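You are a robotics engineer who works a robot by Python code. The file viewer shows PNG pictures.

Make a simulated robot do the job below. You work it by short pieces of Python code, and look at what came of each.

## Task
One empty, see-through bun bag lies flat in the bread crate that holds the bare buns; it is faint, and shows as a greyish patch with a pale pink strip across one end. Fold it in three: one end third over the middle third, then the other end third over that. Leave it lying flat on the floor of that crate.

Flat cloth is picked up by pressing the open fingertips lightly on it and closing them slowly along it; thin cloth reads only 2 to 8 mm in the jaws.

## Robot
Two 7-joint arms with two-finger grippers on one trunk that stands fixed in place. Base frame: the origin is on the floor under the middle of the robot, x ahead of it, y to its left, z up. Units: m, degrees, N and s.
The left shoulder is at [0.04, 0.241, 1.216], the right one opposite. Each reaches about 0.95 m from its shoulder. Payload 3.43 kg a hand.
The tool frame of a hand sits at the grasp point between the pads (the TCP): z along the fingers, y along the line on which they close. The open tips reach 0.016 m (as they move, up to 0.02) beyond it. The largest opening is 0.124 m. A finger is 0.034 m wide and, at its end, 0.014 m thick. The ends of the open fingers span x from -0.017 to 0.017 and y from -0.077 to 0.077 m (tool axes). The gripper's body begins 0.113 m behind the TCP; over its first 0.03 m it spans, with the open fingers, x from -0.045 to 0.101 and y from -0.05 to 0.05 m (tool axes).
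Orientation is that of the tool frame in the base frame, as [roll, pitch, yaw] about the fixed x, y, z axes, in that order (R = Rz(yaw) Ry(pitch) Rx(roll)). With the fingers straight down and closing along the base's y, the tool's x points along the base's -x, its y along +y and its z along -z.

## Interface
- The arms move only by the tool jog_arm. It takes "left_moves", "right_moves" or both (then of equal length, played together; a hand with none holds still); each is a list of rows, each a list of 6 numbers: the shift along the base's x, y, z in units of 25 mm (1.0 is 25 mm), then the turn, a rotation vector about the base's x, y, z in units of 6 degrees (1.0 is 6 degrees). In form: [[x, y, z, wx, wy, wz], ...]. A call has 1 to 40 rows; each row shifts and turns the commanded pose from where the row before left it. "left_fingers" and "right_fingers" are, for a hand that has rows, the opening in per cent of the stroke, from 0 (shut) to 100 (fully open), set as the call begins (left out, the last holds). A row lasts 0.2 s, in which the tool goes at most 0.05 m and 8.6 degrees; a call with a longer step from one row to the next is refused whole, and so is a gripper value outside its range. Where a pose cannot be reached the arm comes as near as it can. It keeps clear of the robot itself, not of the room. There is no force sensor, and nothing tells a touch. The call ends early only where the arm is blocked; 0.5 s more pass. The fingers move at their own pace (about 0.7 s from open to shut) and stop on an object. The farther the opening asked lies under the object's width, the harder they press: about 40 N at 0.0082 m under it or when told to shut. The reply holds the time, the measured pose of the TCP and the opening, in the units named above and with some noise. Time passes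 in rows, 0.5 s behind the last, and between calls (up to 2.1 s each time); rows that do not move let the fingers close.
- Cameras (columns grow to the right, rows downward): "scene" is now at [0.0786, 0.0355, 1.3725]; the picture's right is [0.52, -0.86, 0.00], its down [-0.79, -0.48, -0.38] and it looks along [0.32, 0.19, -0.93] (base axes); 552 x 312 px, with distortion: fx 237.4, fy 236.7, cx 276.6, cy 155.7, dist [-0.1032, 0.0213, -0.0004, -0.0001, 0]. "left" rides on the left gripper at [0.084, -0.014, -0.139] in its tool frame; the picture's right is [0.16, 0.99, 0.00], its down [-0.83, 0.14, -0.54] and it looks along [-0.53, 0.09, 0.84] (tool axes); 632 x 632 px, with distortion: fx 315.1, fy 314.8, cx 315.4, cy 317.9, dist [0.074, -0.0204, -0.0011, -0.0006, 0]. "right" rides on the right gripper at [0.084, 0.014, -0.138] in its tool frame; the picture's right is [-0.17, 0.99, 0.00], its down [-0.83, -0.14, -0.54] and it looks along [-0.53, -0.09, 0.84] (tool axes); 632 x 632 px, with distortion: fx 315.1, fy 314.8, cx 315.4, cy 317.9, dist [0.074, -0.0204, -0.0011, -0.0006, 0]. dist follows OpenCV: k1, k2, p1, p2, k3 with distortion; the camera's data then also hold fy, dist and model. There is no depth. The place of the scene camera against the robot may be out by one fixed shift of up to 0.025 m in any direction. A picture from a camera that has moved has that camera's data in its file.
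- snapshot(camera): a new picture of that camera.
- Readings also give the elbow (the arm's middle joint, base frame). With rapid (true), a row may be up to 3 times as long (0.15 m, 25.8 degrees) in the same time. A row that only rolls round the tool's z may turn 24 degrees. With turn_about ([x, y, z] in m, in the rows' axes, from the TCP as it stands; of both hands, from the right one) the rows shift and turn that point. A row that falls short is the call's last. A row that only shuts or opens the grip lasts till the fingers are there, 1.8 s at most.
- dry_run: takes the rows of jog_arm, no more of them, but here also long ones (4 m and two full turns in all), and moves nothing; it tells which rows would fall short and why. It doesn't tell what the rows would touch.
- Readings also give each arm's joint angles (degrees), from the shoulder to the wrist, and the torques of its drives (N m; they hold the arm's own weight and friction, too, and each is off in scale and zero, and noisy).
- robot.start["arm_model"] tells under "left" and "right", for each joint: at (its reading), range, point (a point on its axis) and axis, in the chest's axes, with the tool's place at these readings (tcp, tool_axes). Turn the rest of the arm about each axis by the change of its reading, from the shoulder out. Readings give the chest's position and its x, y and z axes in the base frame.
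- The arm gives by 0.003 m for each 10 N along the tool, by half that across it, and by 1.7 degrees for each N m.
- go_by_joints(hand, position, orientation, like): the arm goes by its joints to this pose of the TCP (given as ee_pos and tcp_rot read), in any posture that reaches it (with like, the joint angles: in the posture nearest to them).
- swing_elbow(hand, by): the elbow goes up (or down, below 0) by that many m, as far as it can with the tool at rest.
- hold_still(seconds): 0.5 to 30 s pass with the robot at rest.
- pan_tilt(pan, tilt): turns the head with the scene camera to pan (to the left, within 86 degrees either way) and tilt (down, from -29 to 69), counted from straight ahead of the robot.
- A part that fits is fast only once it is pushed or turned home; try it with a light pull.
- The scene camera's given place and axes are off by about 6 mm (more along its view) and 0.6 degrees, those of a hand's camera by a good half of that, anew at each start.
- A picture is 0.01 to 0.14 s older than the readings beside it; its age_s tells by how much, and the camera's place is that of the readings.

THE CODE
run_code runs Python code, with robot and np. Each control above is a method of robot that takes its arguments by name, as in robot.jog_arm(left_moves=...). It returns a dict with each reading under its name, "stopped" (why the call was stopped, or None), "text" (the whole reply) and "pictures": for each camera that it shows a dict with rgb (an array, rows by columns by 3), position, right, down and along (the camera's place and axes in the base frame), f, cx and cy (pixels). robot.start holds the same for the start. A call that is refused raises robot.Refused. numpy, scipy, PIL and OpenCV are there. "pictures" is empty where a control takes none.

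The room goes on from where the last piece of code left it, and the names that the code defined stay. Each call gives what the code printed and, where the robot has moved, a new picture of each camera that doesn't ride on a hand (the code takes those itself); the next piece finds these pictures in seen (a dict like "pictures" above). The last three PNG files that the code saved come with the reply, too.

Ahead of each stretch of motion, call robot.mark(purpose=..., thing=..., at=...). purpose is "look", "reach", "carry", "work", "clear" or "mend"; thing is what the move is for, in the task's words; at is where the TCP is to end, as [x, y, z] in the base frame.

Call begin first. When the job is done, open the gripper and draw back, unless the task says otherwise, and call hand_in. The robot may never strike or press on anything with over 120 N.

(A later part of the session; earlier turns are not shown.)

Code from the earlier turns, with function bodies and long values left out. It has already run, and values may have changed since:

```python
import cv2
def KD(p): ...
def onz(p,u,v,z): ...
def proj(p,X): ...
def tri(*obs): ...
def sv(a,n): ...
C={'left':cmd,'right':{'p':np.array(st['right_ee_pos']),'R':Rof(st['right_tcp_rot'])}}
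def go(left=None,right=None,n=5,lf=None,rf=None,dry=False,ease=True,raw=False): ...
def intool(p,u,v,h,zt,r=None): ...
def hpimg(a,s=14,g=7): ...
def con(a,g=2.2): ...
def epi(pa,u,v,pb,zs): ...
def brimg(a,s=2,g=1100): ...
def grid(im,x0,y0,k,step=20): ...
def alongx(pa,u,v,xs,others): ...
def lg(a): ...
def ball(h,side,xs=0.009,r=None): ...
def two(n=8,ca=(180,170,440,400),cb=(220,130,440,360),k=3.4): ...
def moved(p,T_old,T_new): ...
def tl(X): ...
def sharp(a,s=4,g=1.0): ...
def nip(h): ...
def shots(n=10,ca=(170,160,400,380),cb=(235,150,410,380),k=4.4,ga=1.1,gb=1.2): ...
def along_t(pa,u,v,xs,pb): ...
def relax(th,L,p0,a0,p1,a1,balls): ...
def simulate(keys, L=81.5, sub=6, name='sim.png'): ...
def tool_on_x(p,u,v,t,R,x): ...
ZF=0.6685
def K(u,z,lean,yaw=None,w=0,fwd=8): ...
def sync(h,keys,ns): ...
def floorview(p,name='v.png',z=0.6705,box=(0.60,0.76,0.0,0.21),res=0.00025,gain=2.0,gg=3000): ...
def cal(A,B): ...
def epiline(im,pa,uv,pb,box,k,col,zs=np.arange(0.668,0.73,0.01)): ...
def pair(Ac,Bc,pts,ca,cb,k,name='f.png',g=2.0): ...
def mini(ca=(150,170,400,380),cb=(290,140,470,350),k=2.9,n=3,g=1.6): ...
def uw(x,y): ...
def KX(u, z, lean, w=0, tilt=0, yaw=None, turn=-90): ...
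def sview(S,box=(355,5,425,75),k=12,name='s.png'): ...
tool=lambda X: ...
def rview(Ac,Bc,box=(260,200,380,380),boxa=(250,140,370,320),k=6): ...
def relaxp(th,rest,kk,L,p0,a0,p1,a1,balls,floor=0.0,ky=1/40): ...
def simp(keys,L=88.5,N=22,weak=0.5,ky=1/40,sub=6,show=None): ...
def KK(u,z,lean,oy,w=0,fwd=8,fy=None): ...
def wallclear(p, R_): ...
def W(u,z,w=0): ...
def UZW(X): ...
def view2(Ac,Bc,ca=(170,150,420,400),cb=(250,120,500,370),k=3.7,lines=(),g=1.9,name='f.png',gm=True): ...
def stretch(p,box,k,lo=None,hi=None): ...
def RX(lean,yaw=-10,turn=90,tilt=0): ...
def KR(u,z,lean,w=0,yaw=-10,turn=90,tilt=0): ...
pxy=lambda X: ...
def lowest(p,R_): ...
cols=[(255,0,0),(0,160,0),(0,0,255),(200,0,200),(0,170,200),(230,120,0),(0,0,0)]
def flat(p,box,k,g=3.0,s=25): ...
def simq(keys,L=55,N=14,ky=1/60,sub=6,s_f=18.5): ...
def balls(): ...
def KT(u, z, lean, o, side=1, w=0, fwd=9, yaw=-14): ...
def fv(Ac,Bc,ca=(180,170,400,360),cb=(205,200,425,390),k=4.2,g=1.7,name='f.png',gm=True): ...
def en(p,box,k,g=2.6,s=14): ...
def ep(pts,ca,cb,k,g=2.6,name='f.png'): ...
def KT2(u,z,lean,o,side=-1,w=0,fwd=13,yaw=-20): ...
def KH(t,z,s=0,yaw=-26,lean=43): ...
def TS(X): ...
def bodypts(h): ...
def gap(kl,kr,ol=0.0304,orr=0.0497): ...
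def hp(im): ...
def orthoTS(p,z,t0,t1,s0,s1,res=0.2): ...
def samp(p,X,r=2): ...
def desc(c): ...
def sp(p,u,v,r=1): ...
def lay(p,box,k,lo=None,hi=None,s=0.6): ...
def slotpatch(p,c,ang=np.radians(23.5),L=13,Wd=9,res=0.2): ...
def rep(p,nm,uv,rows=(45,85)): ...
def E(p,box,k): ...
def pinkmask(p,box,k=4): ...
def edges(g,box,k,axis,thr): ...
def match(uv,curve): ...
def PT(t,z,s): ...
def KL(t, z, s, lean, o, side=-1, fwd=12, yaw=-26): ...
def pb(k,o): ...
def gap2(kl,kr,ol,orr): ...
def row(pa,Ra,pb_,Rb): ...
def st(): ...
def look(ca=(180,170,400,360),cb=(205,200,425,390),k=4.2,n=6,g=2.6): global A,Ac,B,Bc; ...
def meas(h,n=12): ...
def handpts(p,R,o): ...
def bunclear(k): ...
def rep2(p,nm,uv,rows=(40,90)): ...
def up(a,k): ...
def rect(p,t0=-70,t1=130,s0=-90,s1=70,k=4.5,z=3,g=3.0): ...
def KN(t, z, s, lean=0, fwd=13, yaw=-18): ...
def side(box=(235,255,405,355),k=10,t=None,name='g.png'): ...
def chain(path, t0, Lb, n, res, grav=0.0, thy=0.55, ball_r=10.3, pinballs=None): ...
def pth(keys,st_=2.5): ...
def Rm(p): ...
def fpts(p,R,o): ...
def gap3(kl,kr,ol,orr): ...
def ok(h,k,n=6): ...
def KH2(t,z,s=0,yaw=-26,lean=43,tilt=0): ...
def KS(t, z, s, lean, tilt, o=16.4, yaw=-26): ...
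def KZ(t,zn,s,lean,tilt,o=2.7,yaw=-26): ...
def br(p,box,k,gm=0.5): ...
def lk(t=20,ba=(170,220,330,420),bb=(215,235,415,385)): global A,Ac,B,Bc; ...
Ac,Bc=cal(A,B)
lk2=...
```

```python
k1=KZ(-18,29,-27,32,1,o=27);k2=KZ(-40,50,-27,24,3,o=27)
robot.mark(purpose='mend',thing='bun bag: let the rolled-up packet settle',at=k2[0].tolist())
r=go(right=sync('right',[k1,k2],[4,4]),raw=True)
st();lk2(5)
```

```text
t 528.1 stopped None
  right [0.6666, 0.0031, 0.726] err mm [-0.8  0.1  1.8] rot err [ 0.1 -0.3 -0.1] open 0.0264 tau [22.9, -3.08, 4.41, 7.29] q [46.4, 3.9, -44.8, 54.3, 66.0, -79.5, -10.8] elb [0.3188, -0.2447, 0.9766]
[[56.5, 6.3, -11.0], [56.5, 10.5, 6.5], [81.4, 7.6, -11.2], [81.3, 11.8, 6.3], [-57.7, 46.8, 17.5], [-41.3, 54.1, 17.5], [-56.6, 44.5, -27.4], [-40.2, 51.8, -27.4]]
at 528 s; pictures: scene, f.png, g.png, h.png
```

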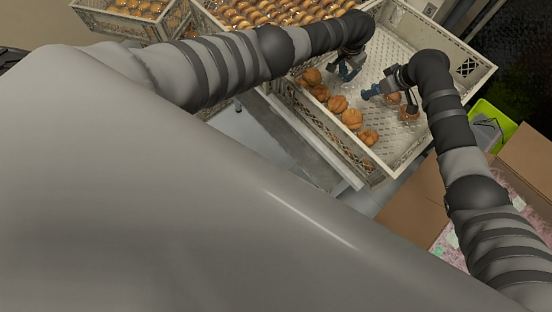

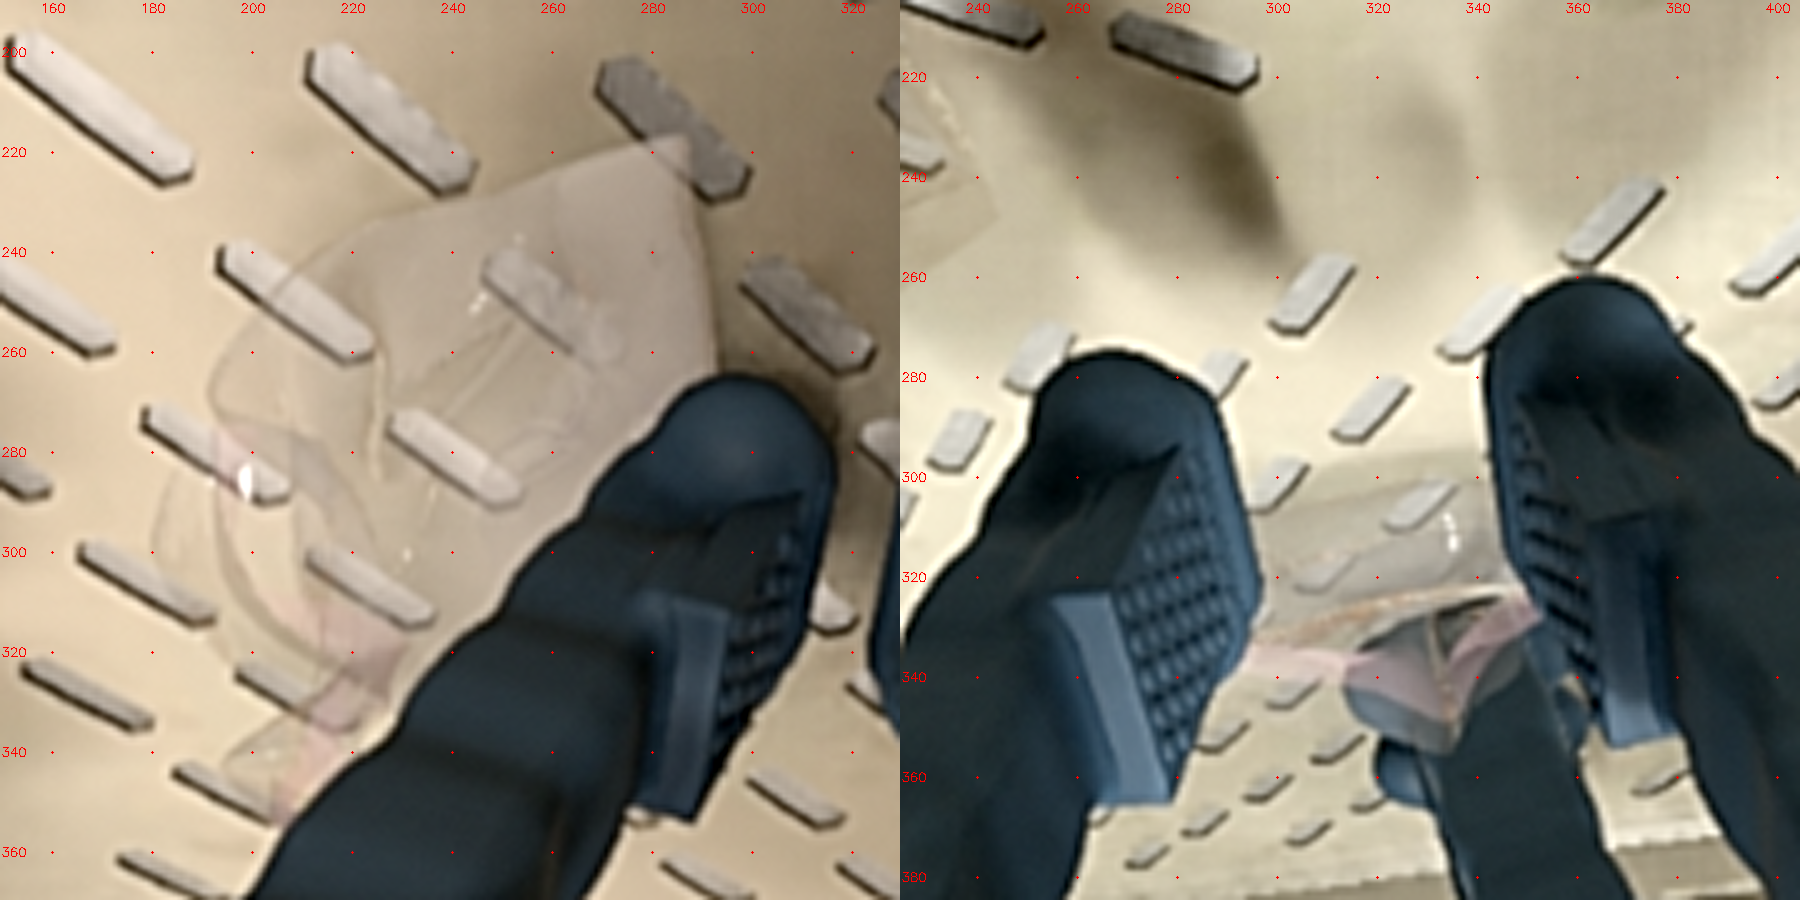

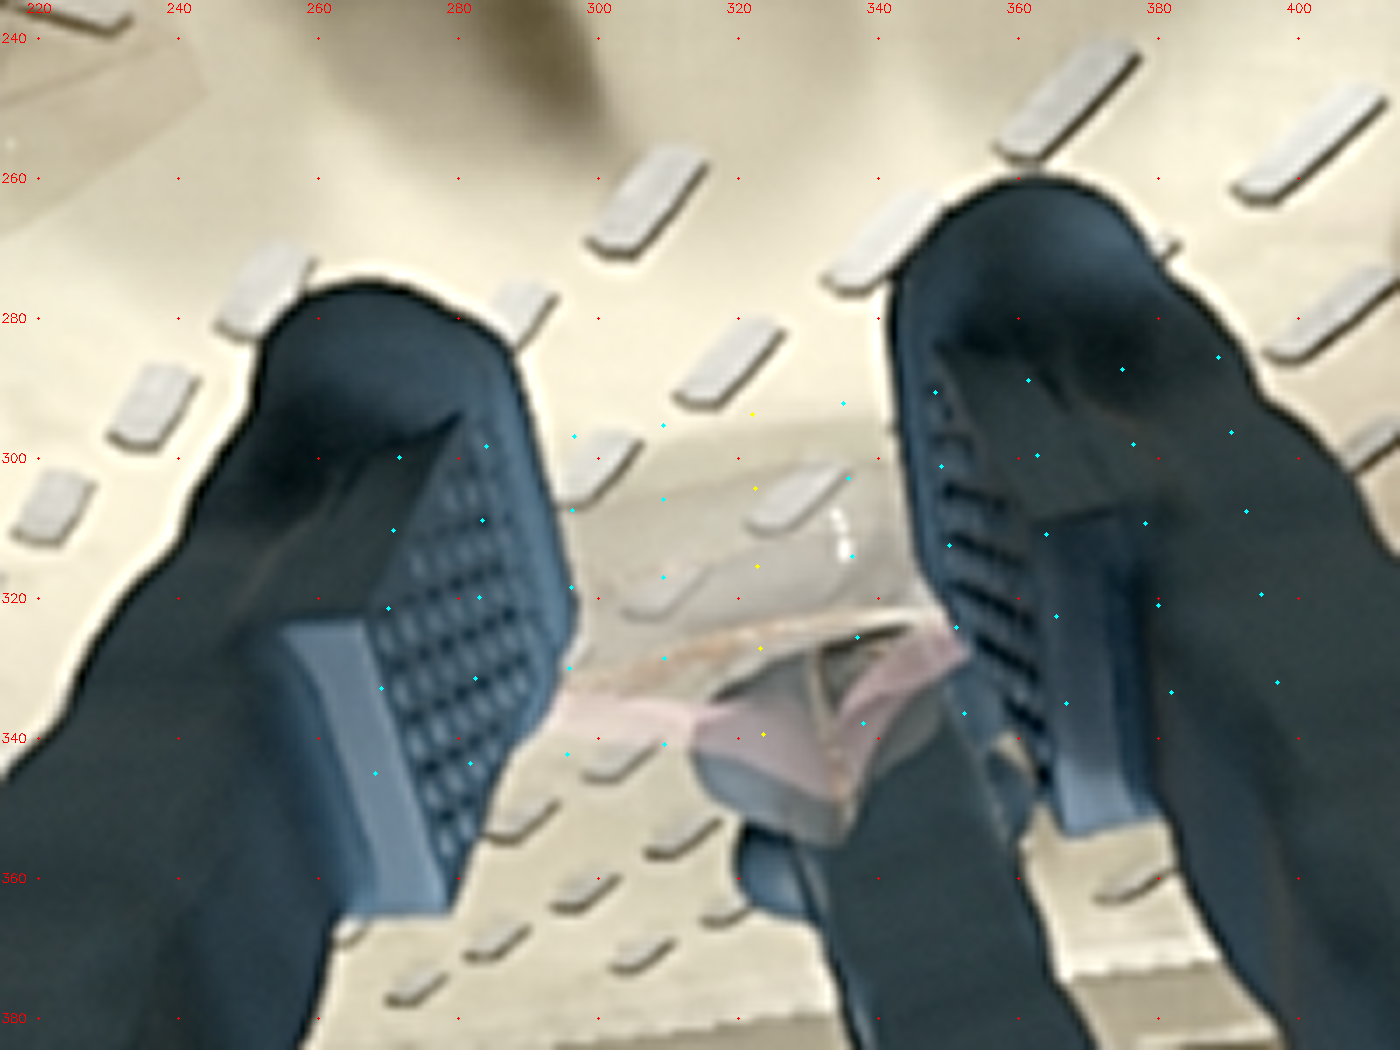

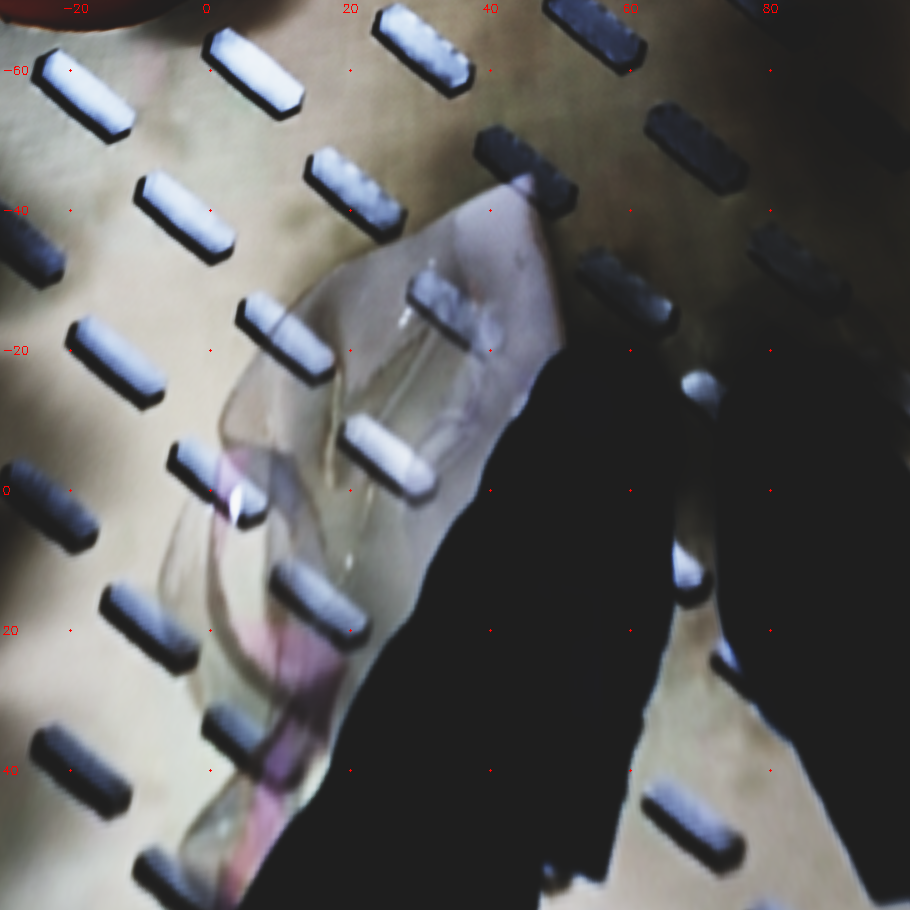

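```python
def rp(pts,ca,cb,k,name='f.png',gm=0.7):
    # points given in the RIGHT picture, epipolar lines (with z ticks) in the LEFT one
    a=br(Ac,ca,k,gm);b=br(Bc,cb,k,gm)
    for uv,col in zip(pts,cols):
        cv2.circle(b,tuple(int(v) for v in (np.array(uv)-cb[:2]+0.5)*k),6,col,1)
        P=[]
        for z in range(0,70,5):
            X=onz(Bc,*uv,ZF+z/1000)
            if np.dot(X-Bc['position'],Bc['along'])<0.05: continue
            q=tuple(int(v) for v in (proj(Ac,X)-np.array(ca[:2])+0.5)*k);P.append(q)
            cv2.circle(a,q,2,col,-1);cv2.putText(a,'%d|%d'%(z,TS(X)[0]),(q[0]-10,q[1]-6),0,0.4,col,1)
        for p_,q_ in zip(P,P[1:]): cv2.line(a,p_,q_,col,1)
    h=max(a.shape[0],b.shape[0]);sv(np.hstack([np.pad(m,((0,h-m.shape[0]),(0,0),(0,0))) for m in(a,b)]),name)
rp([(333,355),(334,346),(352,326),(320,294),(330,327),(300,337)],(165,225,275,365),(275,280,375,380),8)
sv(en(Ac,(165,205,305,365),7,3),'g.png')
```

```text
at 528 s; pictures: f.png, g.png
```

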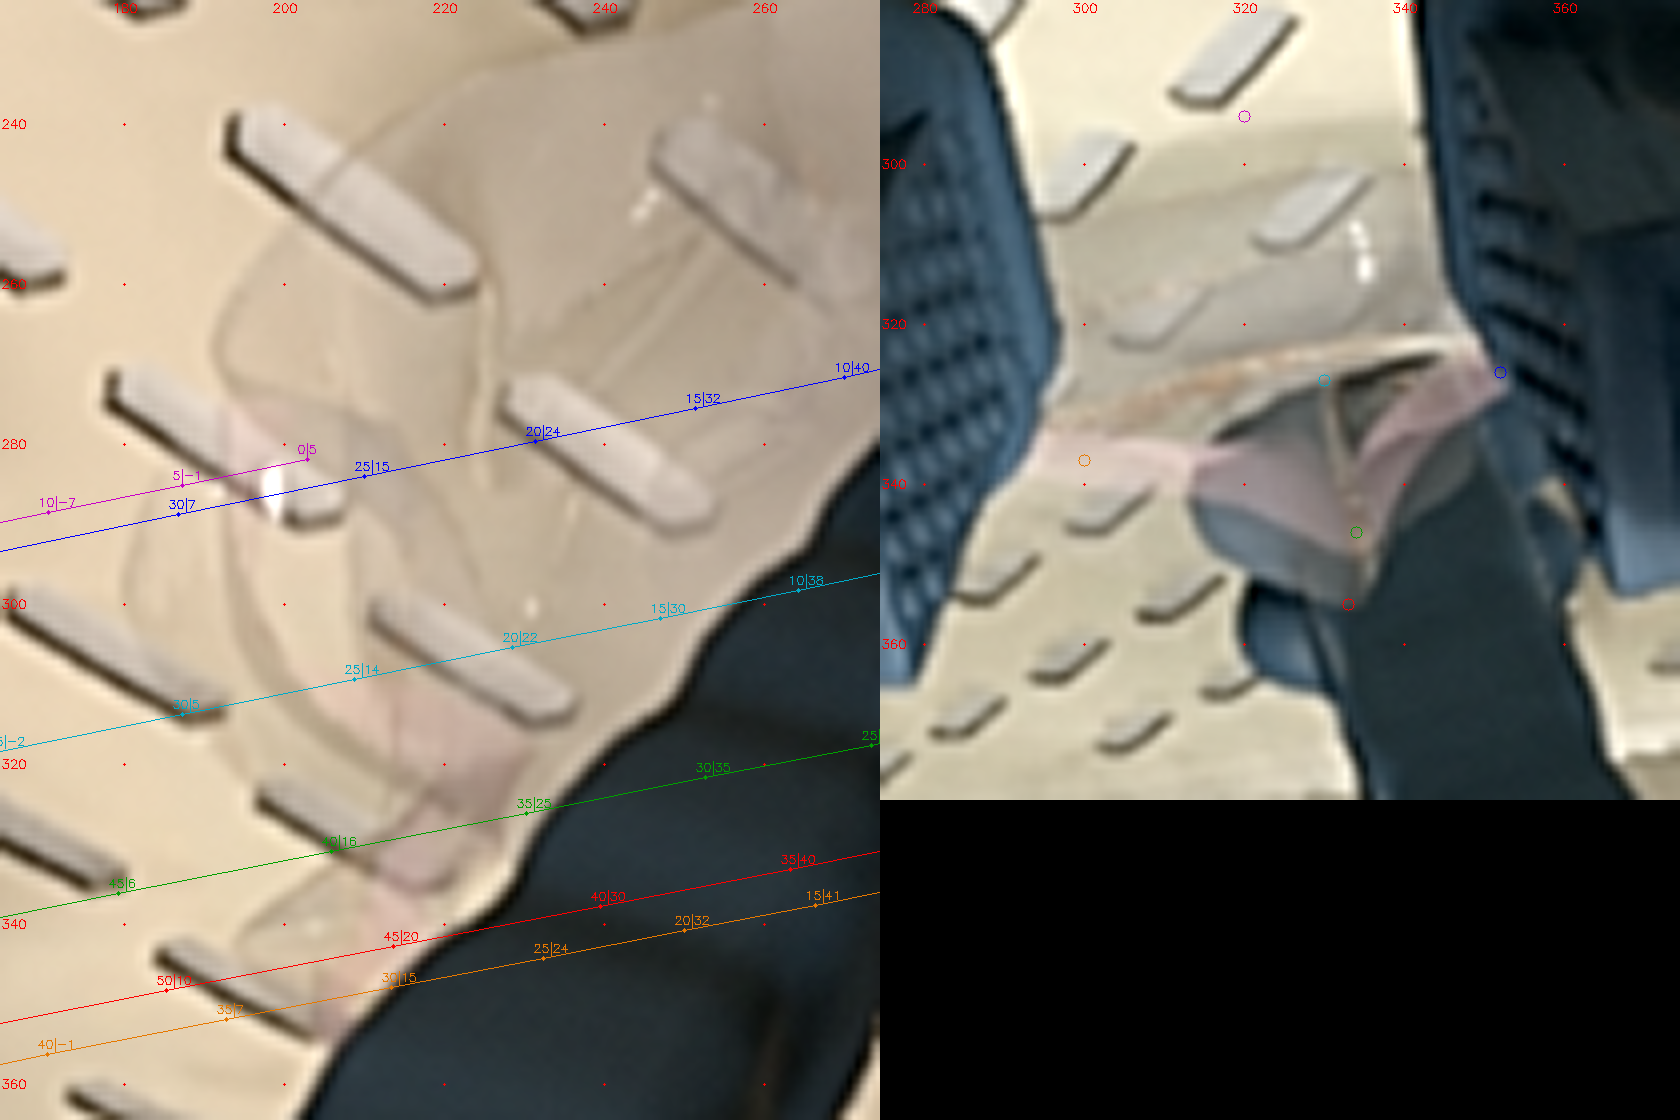

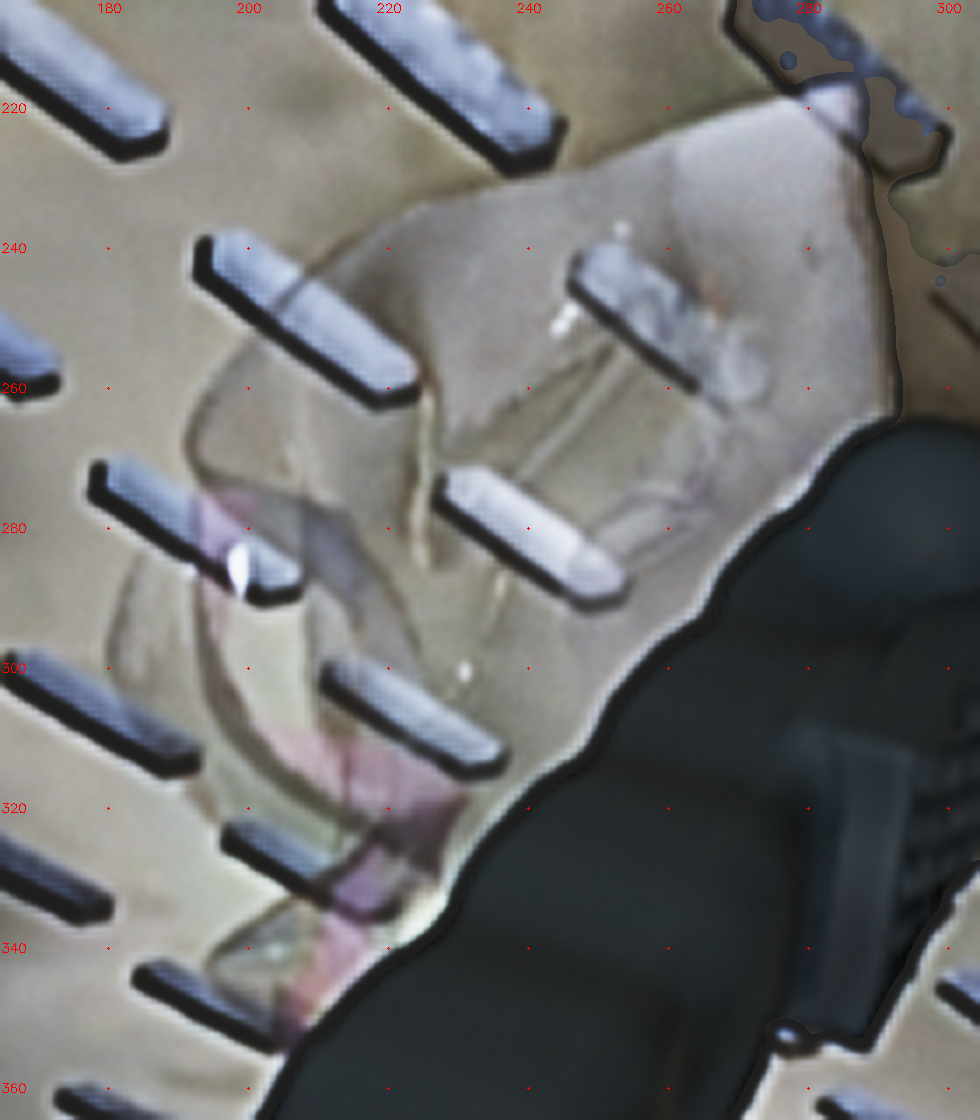

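```python
print(TS(onz(Bc,333,355,ZF+0.044)))
kl1=KL(55,5.5,6,3,6,fwd=14);kl2=KL(29,5.5,6,3,6,fwd=14)
kr=KZ(-36,60,-20,22,3,o=8)
print(ok('left',kl1),ok('left',kl2),ok('right',kr),gap3(kl2,kr,6,8))
for t,z,lean in [(-10,56,22),(-2,48,22),(4,35,22),(5,22,22),(5,16,22)]:
    print(t,z,gap3(kl2,KZ(t,z,-20,lean,3,o=8),6,8))
```

```text
[22.5 44.  -4.1]
True True True (42.8, 27.9)
-10 56 (17.0, 1.8)
-2 48 (9.5, 3.3)
4 35 (5.1, 1.4)
5 22 (4.4, 2.6)
5 16 (4.8, 2.0)
at 528 s; pictures: scene
```

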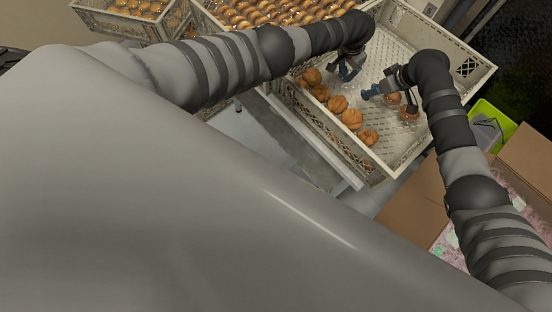

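```python
for ll in (0,-3):
    kl2=KL(29,5.5,5,ll,3,fwd=14);print('left lean',ll,ok('left',kl2),pb(kl2,3),wallclear(*kl2))
    for t,z,lean in [(-6,56,22),(-6,56,26),(0,48,25),(4,35,25),(5,22,25),(5,17,25)]:
        print('  ',t,z,lean,gap3(kl2,KZ(t,z,-15,lean,3,o=3),3,3))
```

```text
left lean 0 True [[29.0, 5.5, -3.7], [29.0, 9.9, 13.8], [50.6, 5.5, -3.7], [50.6, 9.9, 13.8]] (47, 241)
   -6 56 22 (15.6, 6.9)
   -6 56 26 (15.6, 14.9)
   0 48 25 (9.8, 6.6)
   4 35 25 (5.8, 2.8)
   5 22 25 (5.1, 4.7)
   5 17 25 (4.6, 4.8)
left lean -3 True [[28.9, 5.5, -3.7], [29.1, 9.8, 13.7], [50.4, 4.4, -3.8], [50.7, 8.7, 13.8]] (41, 248)
   -6 56 22 (18.0, 15.3)
   -6 56 26 (18.0, 22.7)
   0 48 25 (11.7, 12.6)
   4 35 25 (7.0, 6.7)
   5 22 25 (5.6, 3.3)
   5 17 25 (5.1, 3.1)
at 528 s; pictures: scene
```

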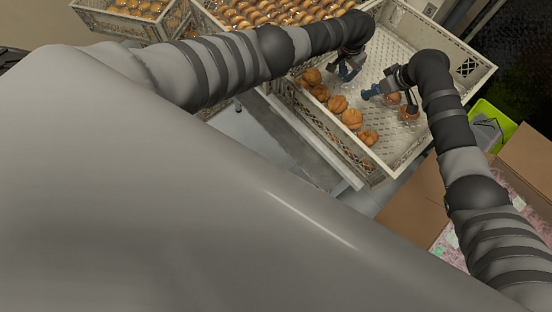

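```python
kl1=KL(52,5.5,6,2,6,fwd=14);kl2=KL(29,5.5,7,-1,6,fwd=14)
kr=KZ(-36,60,-15,24,3,o=3)
robot.mark(purpose='work',thing='bun bag: slide it into reach for the second fold',at=kl2[0].tolist())
r=go(left=sync('left',[kl1,kl2],[3,7]),right=sync('right',[kr],[10]),raw=True,rf=3/1.24)
st();lk2(-10)
```

```text
t 530.5 stopped None
  left [0.7148, 0.0849, 0.6869] err mm [-2.3  1.8  2.2] rot err [0.3 0.2 0.3] open 0.0063 tau [27.32, -0.45, 3.88, 7.42] q [59.5, -4.7, -47.2, 16.8, 61.5, -69.2, 10.0] elb [0.3616, 0.1864, 1.0503]
  right [0.6691, 0.0072, 0.7349] err mm [-0.2  0.4  1.3] rot err [ 0.1 -0.3 -0.1] open 0.0032 tau [23.01, -3.1, 4.65, 7.44] q [47.0, 3.6, -44.7, 54.9, 66.4, -80.8, -9.7] elb [0.3245, -0.2439, 0.9808]
[[29.4, 7.7, -4.5], [29.5, 12.0, 12.9], [54.3, 7.4, -4.7], [54.4, 11.6, 12.8], [-52.6, 55.1, 6.4], [-36.2, 62.4, 6.4], [-52.1, 54.0, -15.4], [-35.7, 61.3, -15.4]]
at 531 s; pictures: scene, f.png, g.png, h.png
```

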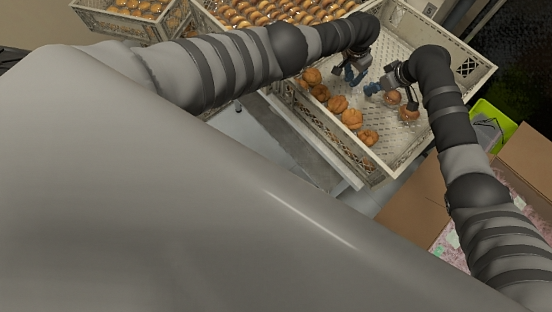

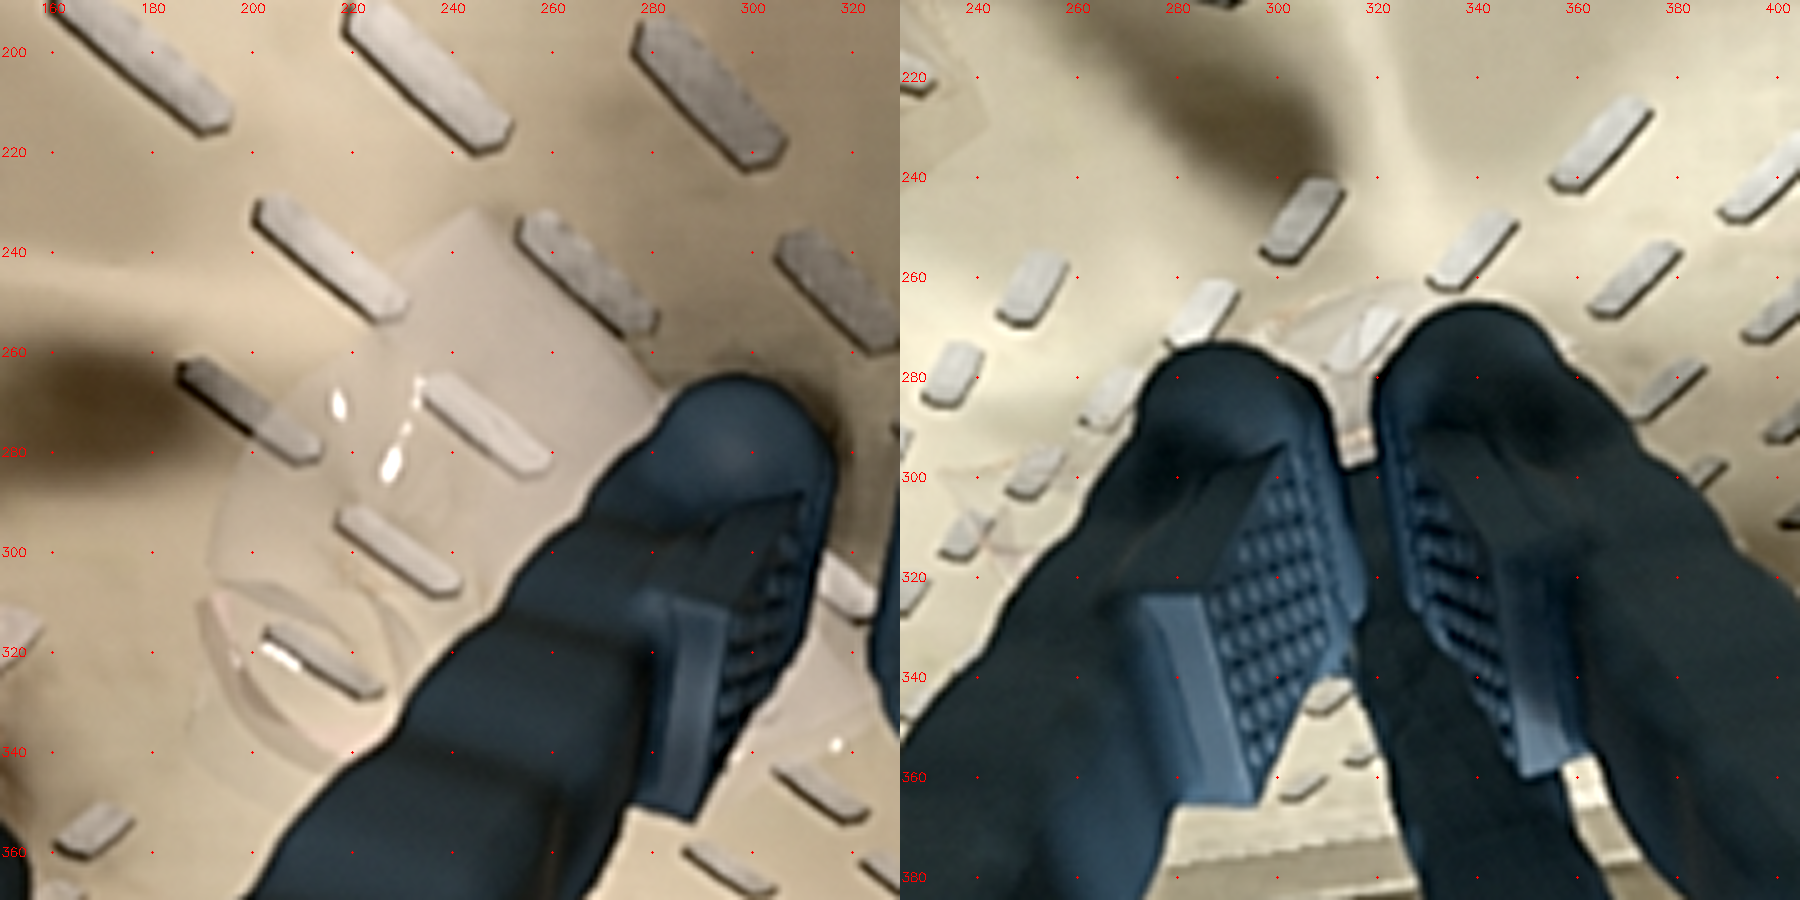

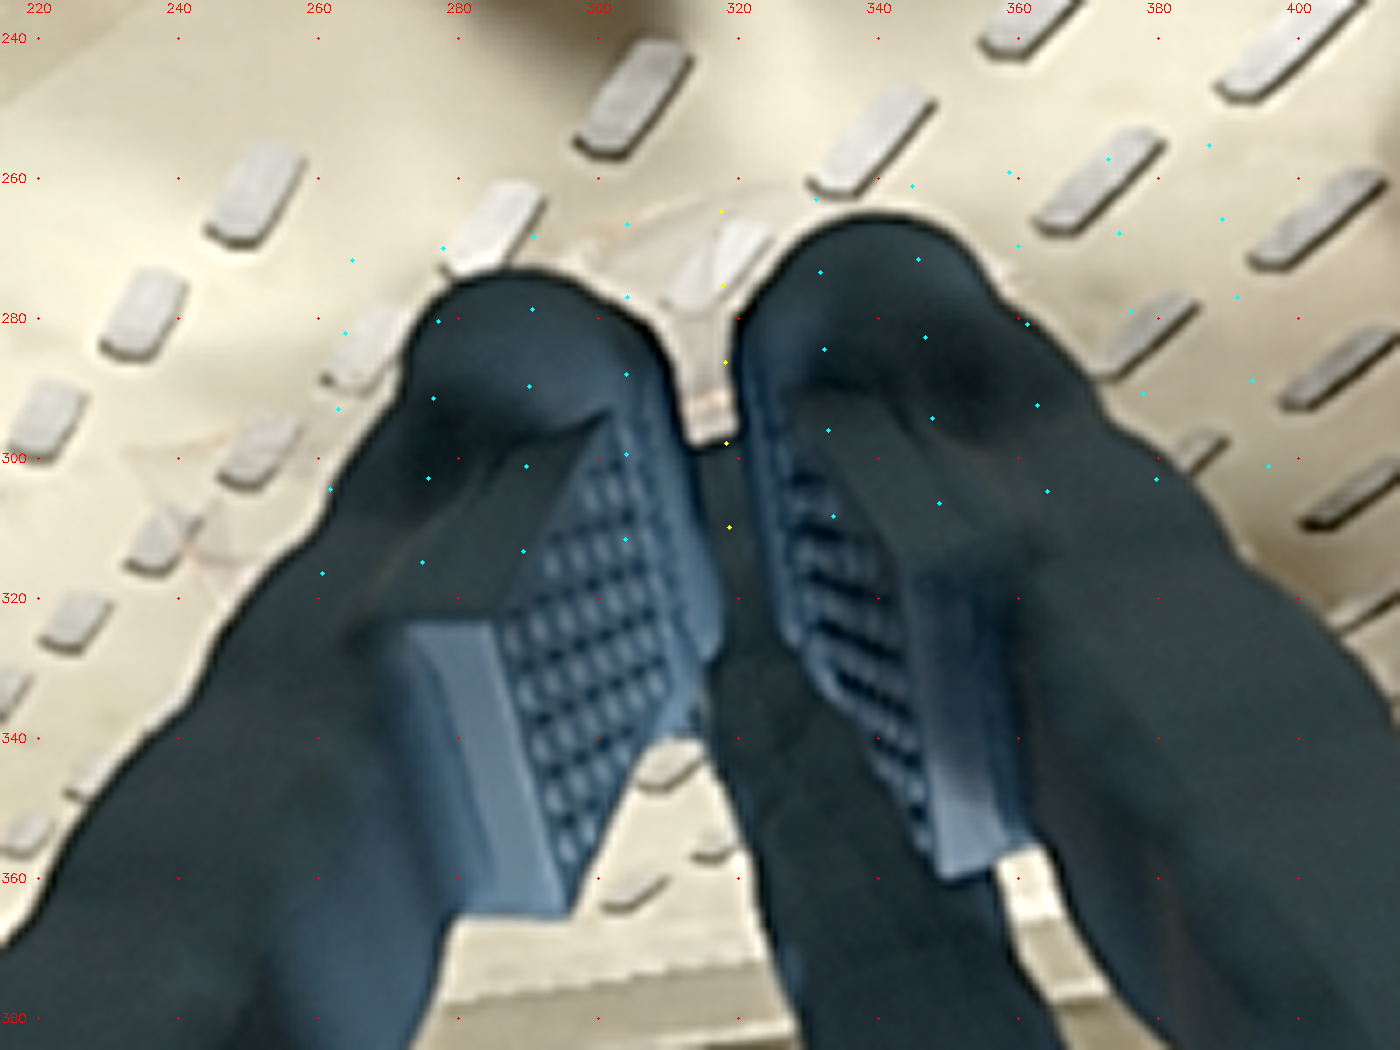

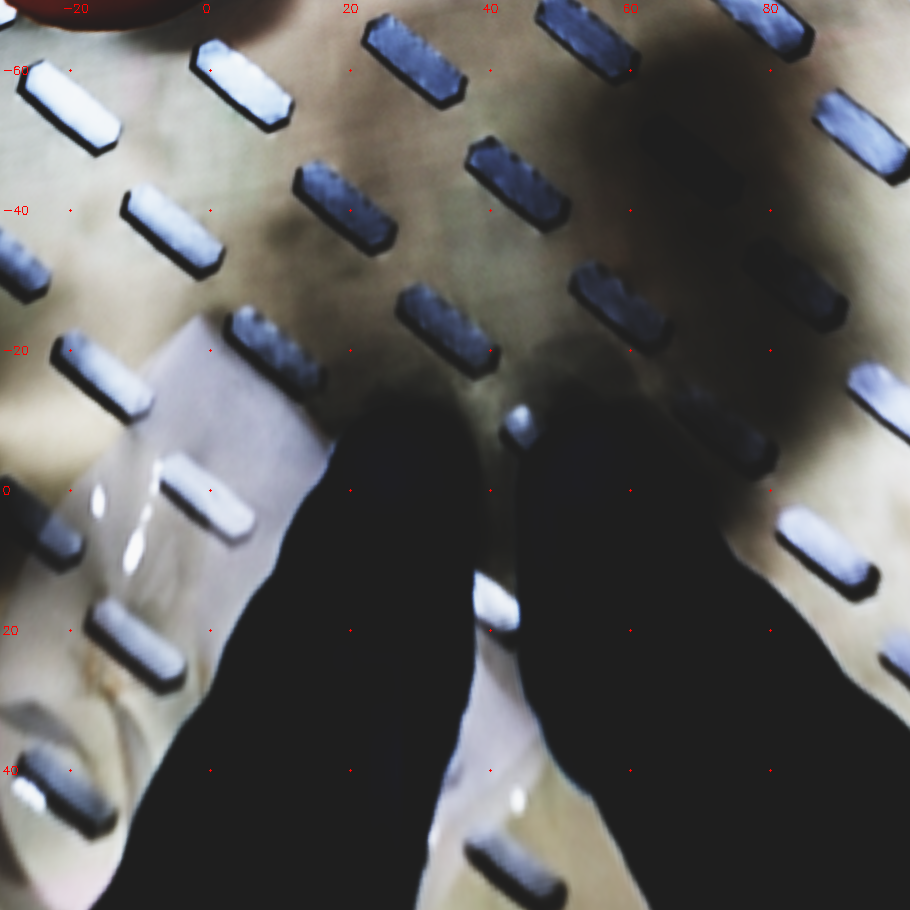

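```python
sv(rect(Ac,-60,80,-50,90,7,3,g=4),'h.png');sv(en(Ac,(170,210,350,390),6,3),'f.png');sv(en(Bc,(205,235,405,345),7,3),'g.png')
```

```text
at 531 s; pictures: h.png, f.png, g.png
```

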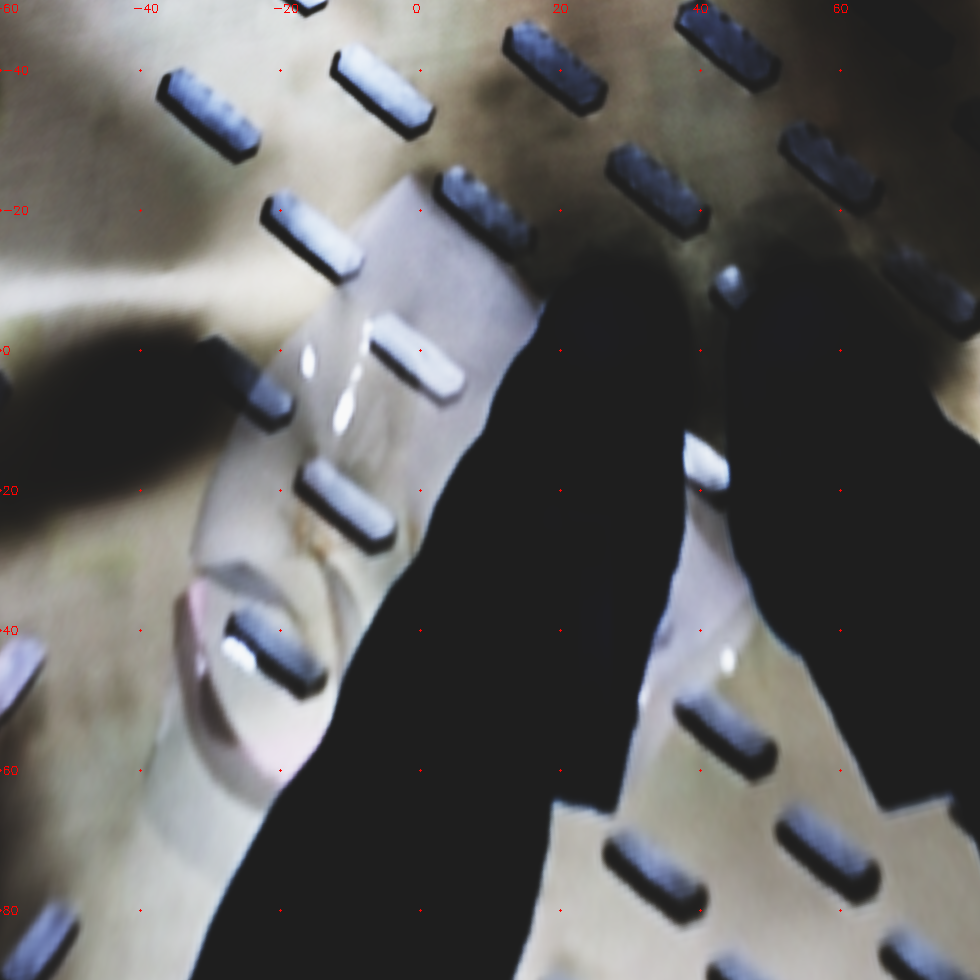

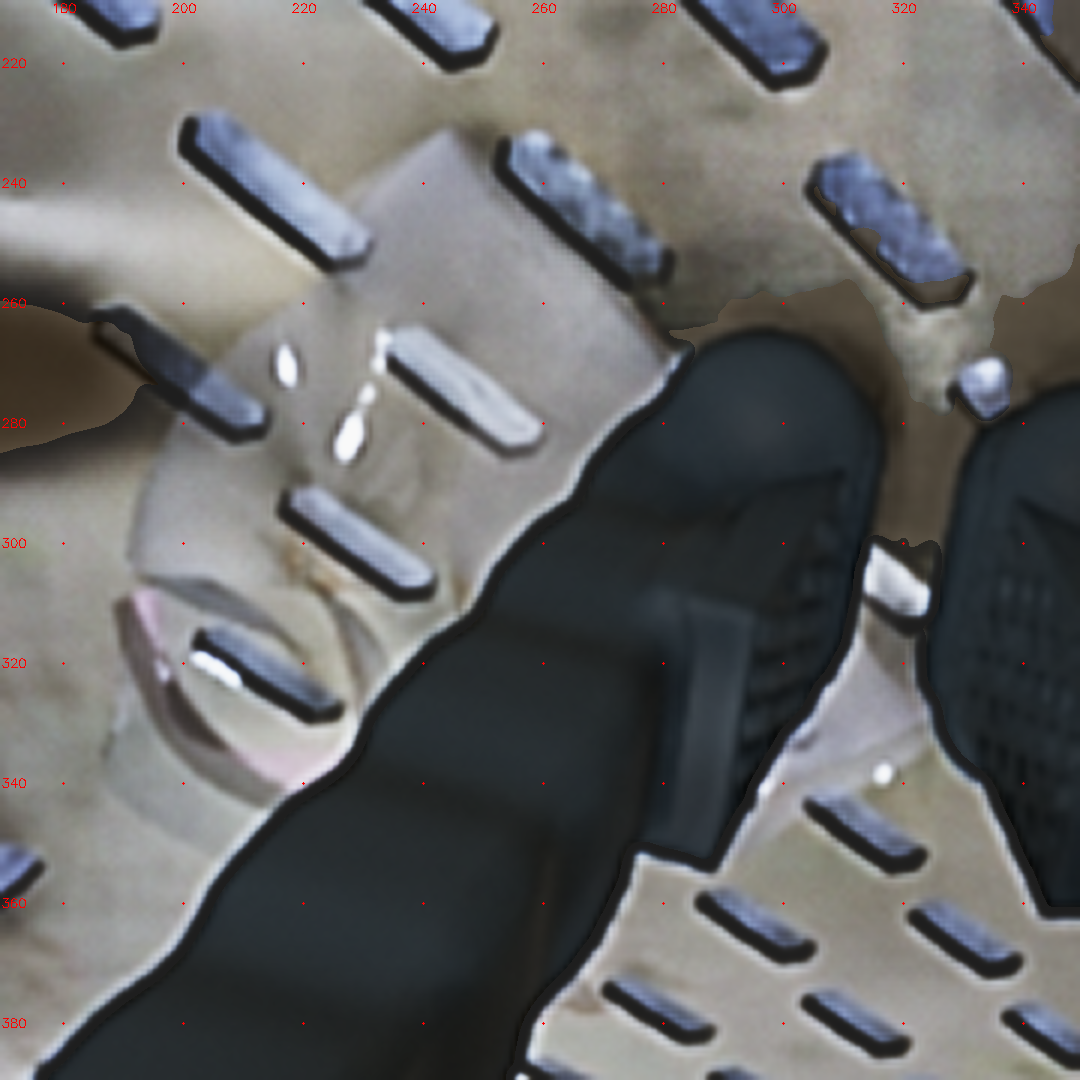

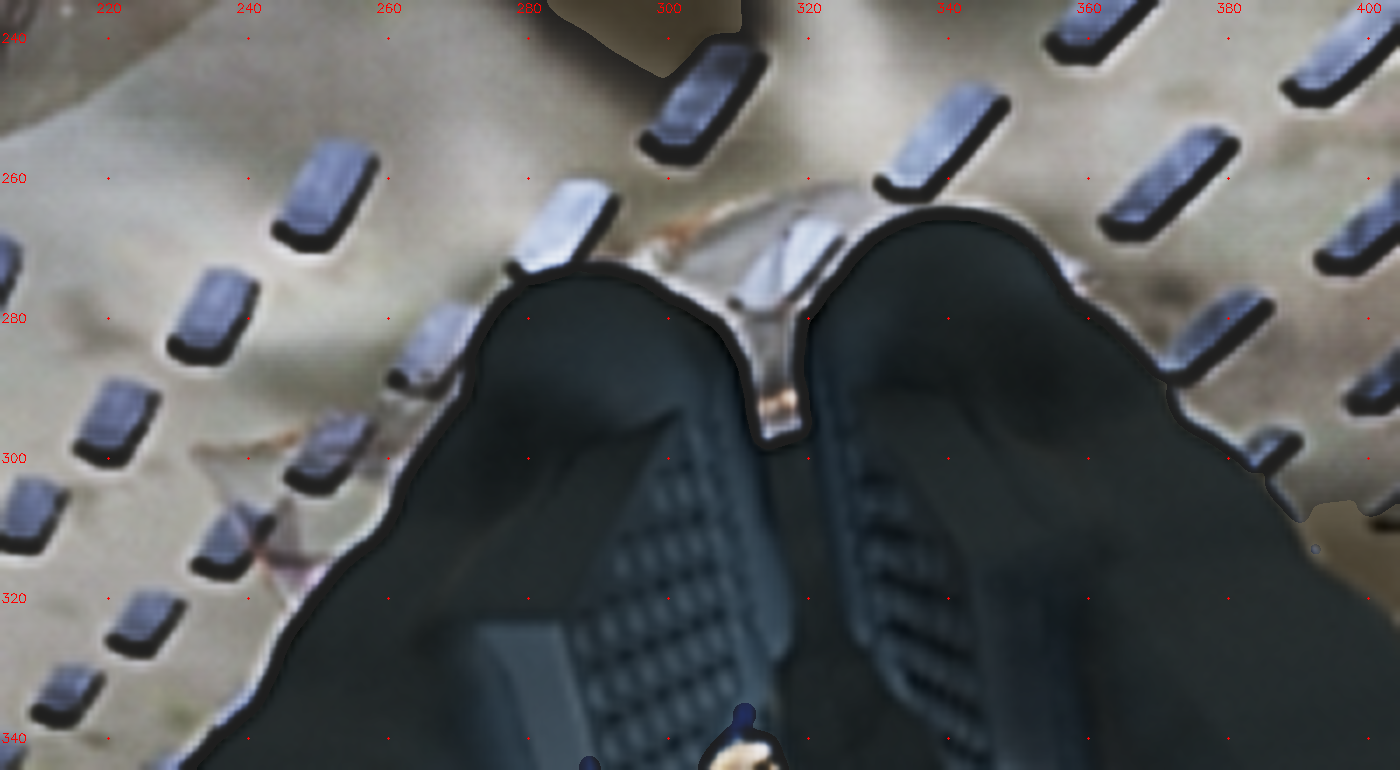

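```python
kr=(C['right']['p'],C['right']['R'])
for fw in (14,17,20):
    ka=KL(5,5,18,0,1,fwd=fw,yaw=12);kb=KL(2,5,-8,0,1,fwd=fw)
    print(fw,ok('left',ka,10),pb(ka,1),gap3(ka,kr,1,3),wallclear(*ka),'|',ok('left',kb,10),gap3(kb,kr,1,3))
kr2=KZ(-50,62,-21,26,3,o=3);print(ok('right',kr2),bunclear(kr2),gap3(ka,kr2,1,3),gap3(kb,kr2,1,3))
```

```text
14 False [[-0.4, 5.0, 11.1], [10.4, 9.4, 24.9], [15.0, 5.0, -0.9], [25.8, 9.4, 12.8]] (7.7, 2.0) (86, 149) | True (18.6, 12.0)
17 True [[-0.3, 5.0, 11.2], [10.3, 10.3, 24.8], [15.1, 5.0, -0.9], [25.7, 10.3, 12.7]] (6.8, 1.2) (90, 145) | True (18.7, 12.7)
20 True [[-0.3, 5.0, 11.3], [10.2, 11.2, 24.6], [15.3, 5.0, -0.7], [25.7, 11.2, 12.6]] (5.0, 0.6) (94, 142) | True (18.5, 13.1)
True [117, 101] (16.9, 1.9) (32.5, 29.1)
at 531 s; pictures: scene
```

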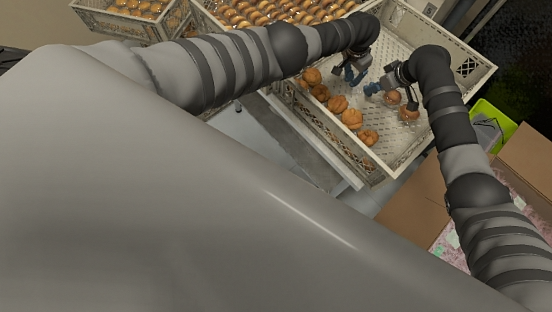

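```python
ka=KL(5,5,18,0,1,fwd=17,yaw=12)
for t,z,ln in [(-60,55,30),(-70,55,30),(-70,50,35),(-80,55,32)]:
    kr2=KZ(t,z,-30,ln,3,o=30);print(t,z,ln,ok('right',kr2),bunclear(kr2),gap3(ka,kr2,1,30))
k1=KL(30,19,9,0,1,fwd=16,yaw=-18);k2=KL(7,19,17,0,1,fwd=17,yaw=12)
kr2=KZ(-70,55,-30,32,3,o=30)
PL=sync('left',[k1,k2,ka],[3,6,4]);PR=sync('right',[kr2,kr2],[6,7])
go(left=PL,right=PR,raw=True,dry=True)
print([gap3(a,b,6,30) for a,b in zip(PL,PR)])
```

```text
-60 55 30 True [111, 88] (34.2, 2.6)
-70 55 30 True [116, 91] (43.4, 1.9)
-70 50 35 True [108, 77] (44.1, 3.0)
-80 55 32 True [120, 88] (52.8, 2.2)
every row is in reach
[(53.8, 49.4), (60.2, 56.1), (65.4, 59.9), (67.4, 57.2), (65.6, 49.9), (60.7, 39.0), (54.9, 26.0), (48.6, 13.3), (44.8, 3.7), (43.8, 3.1), (42.7, 1.3), (41.8, 2.9), (41.1, 2.3)]
at 531 s; pictures: scene
```

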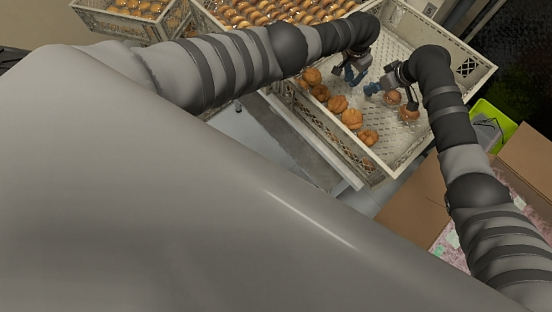

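```python
av=np.array([0.79,-0.62]);bv=np.array([0.62,0.79])
def KB(P,z,th,fwd,o=1,lean=0):
    # left: near ball of leading finger at P=(t,s); closing axis turned th from t toward s
    c=np.array(P)+9*np.cos(np.radians(fwd))*np.array([-np.sin(np.radians(th)),np.cos(np.radians(th))])
    return KL(c[0],z,c[1],lean,o,fwd=fwd,yaw=-26-th)
P0=-5*av+2*bv+[0,3];print(P0)
for th in (-20,-12):
    ka=KB(P0,5,th,15);kb=KB((2,-22),5,th+38,15)
    print(th,pb(ka,1),ok('left',ka,10),ok('left',kb,10),wallclear(*kb))
    for t,z,ln in [(-36,60,24),(-55,58,28),(-65,55,30)]:
        kr2=KZ(t,z,-30,ln,3,o=30);print('  ',t,z,ln,gap3(ka,kr2,1,30),gap3(kb,kr2,1,30))
```

```text
[-2.71  7.68]
-20 [[-2.7, 5.0, 7.6], [3.3, 9.7, 24.0], [15.7, 5.0, 0.9], [21.7, 9.7, 17.3]] True True (39, 212)
   -36 60 24 (15.0, 1.2) (19.2, 13.4)
   -55 58 28 (32.3, 7.7) (37.3, 37.0)
   -65 55 30 (41.7, 17.7) (46.9, 48.8)
-12 [[-2.7, 5.0, 7.6], [0.9, 9.7, 24.6], [16.5, 5.0, 3.5], [20.1, 9.7, 20.6]] True True (27, 212)
   -36 60 24 (15.8, 1.0) (18.2, 13.7)
   -55 58 28 (33.6, 16.4) (36.1, 37.3)
   -65 55 30 (43.1, 27.4) (45.7, 49.2)
at 531 s; pictures: scene
```

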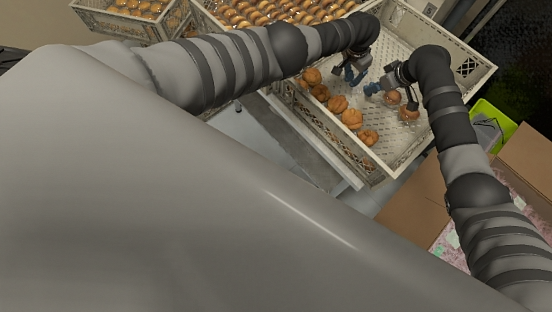

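```python
ka=KB(P0,5,-20,15);k2=KB(P0+[2,-1],17,-20,15);k1=KL(30,18,8,-1,1,fwd=15,yaw=-22)
kr2=KZ(-65,55,-30,30,3,o=30)
PL=sync('left',[k1,k2,ka],[3,5,4]);PR=sync('right',[kr2,kr2],[5,7])
t=go(left=PL,right=PR,raw=True,dry=True)
if 'every row' in t:
    robot.mark(purpose='mend',thing='bun bag: press on it to turn it straight again',at=ka[0].tolist())
    r=go(left=PL,right=PR,raw=True,lf=1/1.24,rf=30/1.24)
    st();lk2(-10)
```

```text
every row is in reach
t 533.3 stopped None
  left [0.7058, 0.0532, 0.6873] err mm [-1.9  1.9  2.8] rot err [0.1 0.5 0.1] open 0.0002 tau [26.37, -2.38, 3.91, 6.88] q [56.1, -6.0, -49.3, 25.8, 52.5, -73.3, 42.2] elb [0.3542, 0.1813, 1.0338]
  right [0.6536, -0.0192, 0.7292] err mm [-1.3  0.1  1.3] rot err [ 0.1 -0.2 -0.2] open 0.0304 tau [21.44, -1.72, 5.33, 7.55] q [40.7, 10.0, -42.3, 64.7, 68.2, -77.0, -12.5] elb [0.2954, -0.2821, 0.9565]
[[-1.5, 7.8, 5.0], [4.5, 12.3, 21.3], [16.1, 7.8, -1.5], [22.2, 12.3, 14.9], [-82.3, 49.6, 17.6], [-66.8, 58.6, 17.6], [-80.9, 47.3, -31.4], [-65.3, 56.3, -31.3]]
at 533 s; pictures: scene, f.png, g.png, h.png
```

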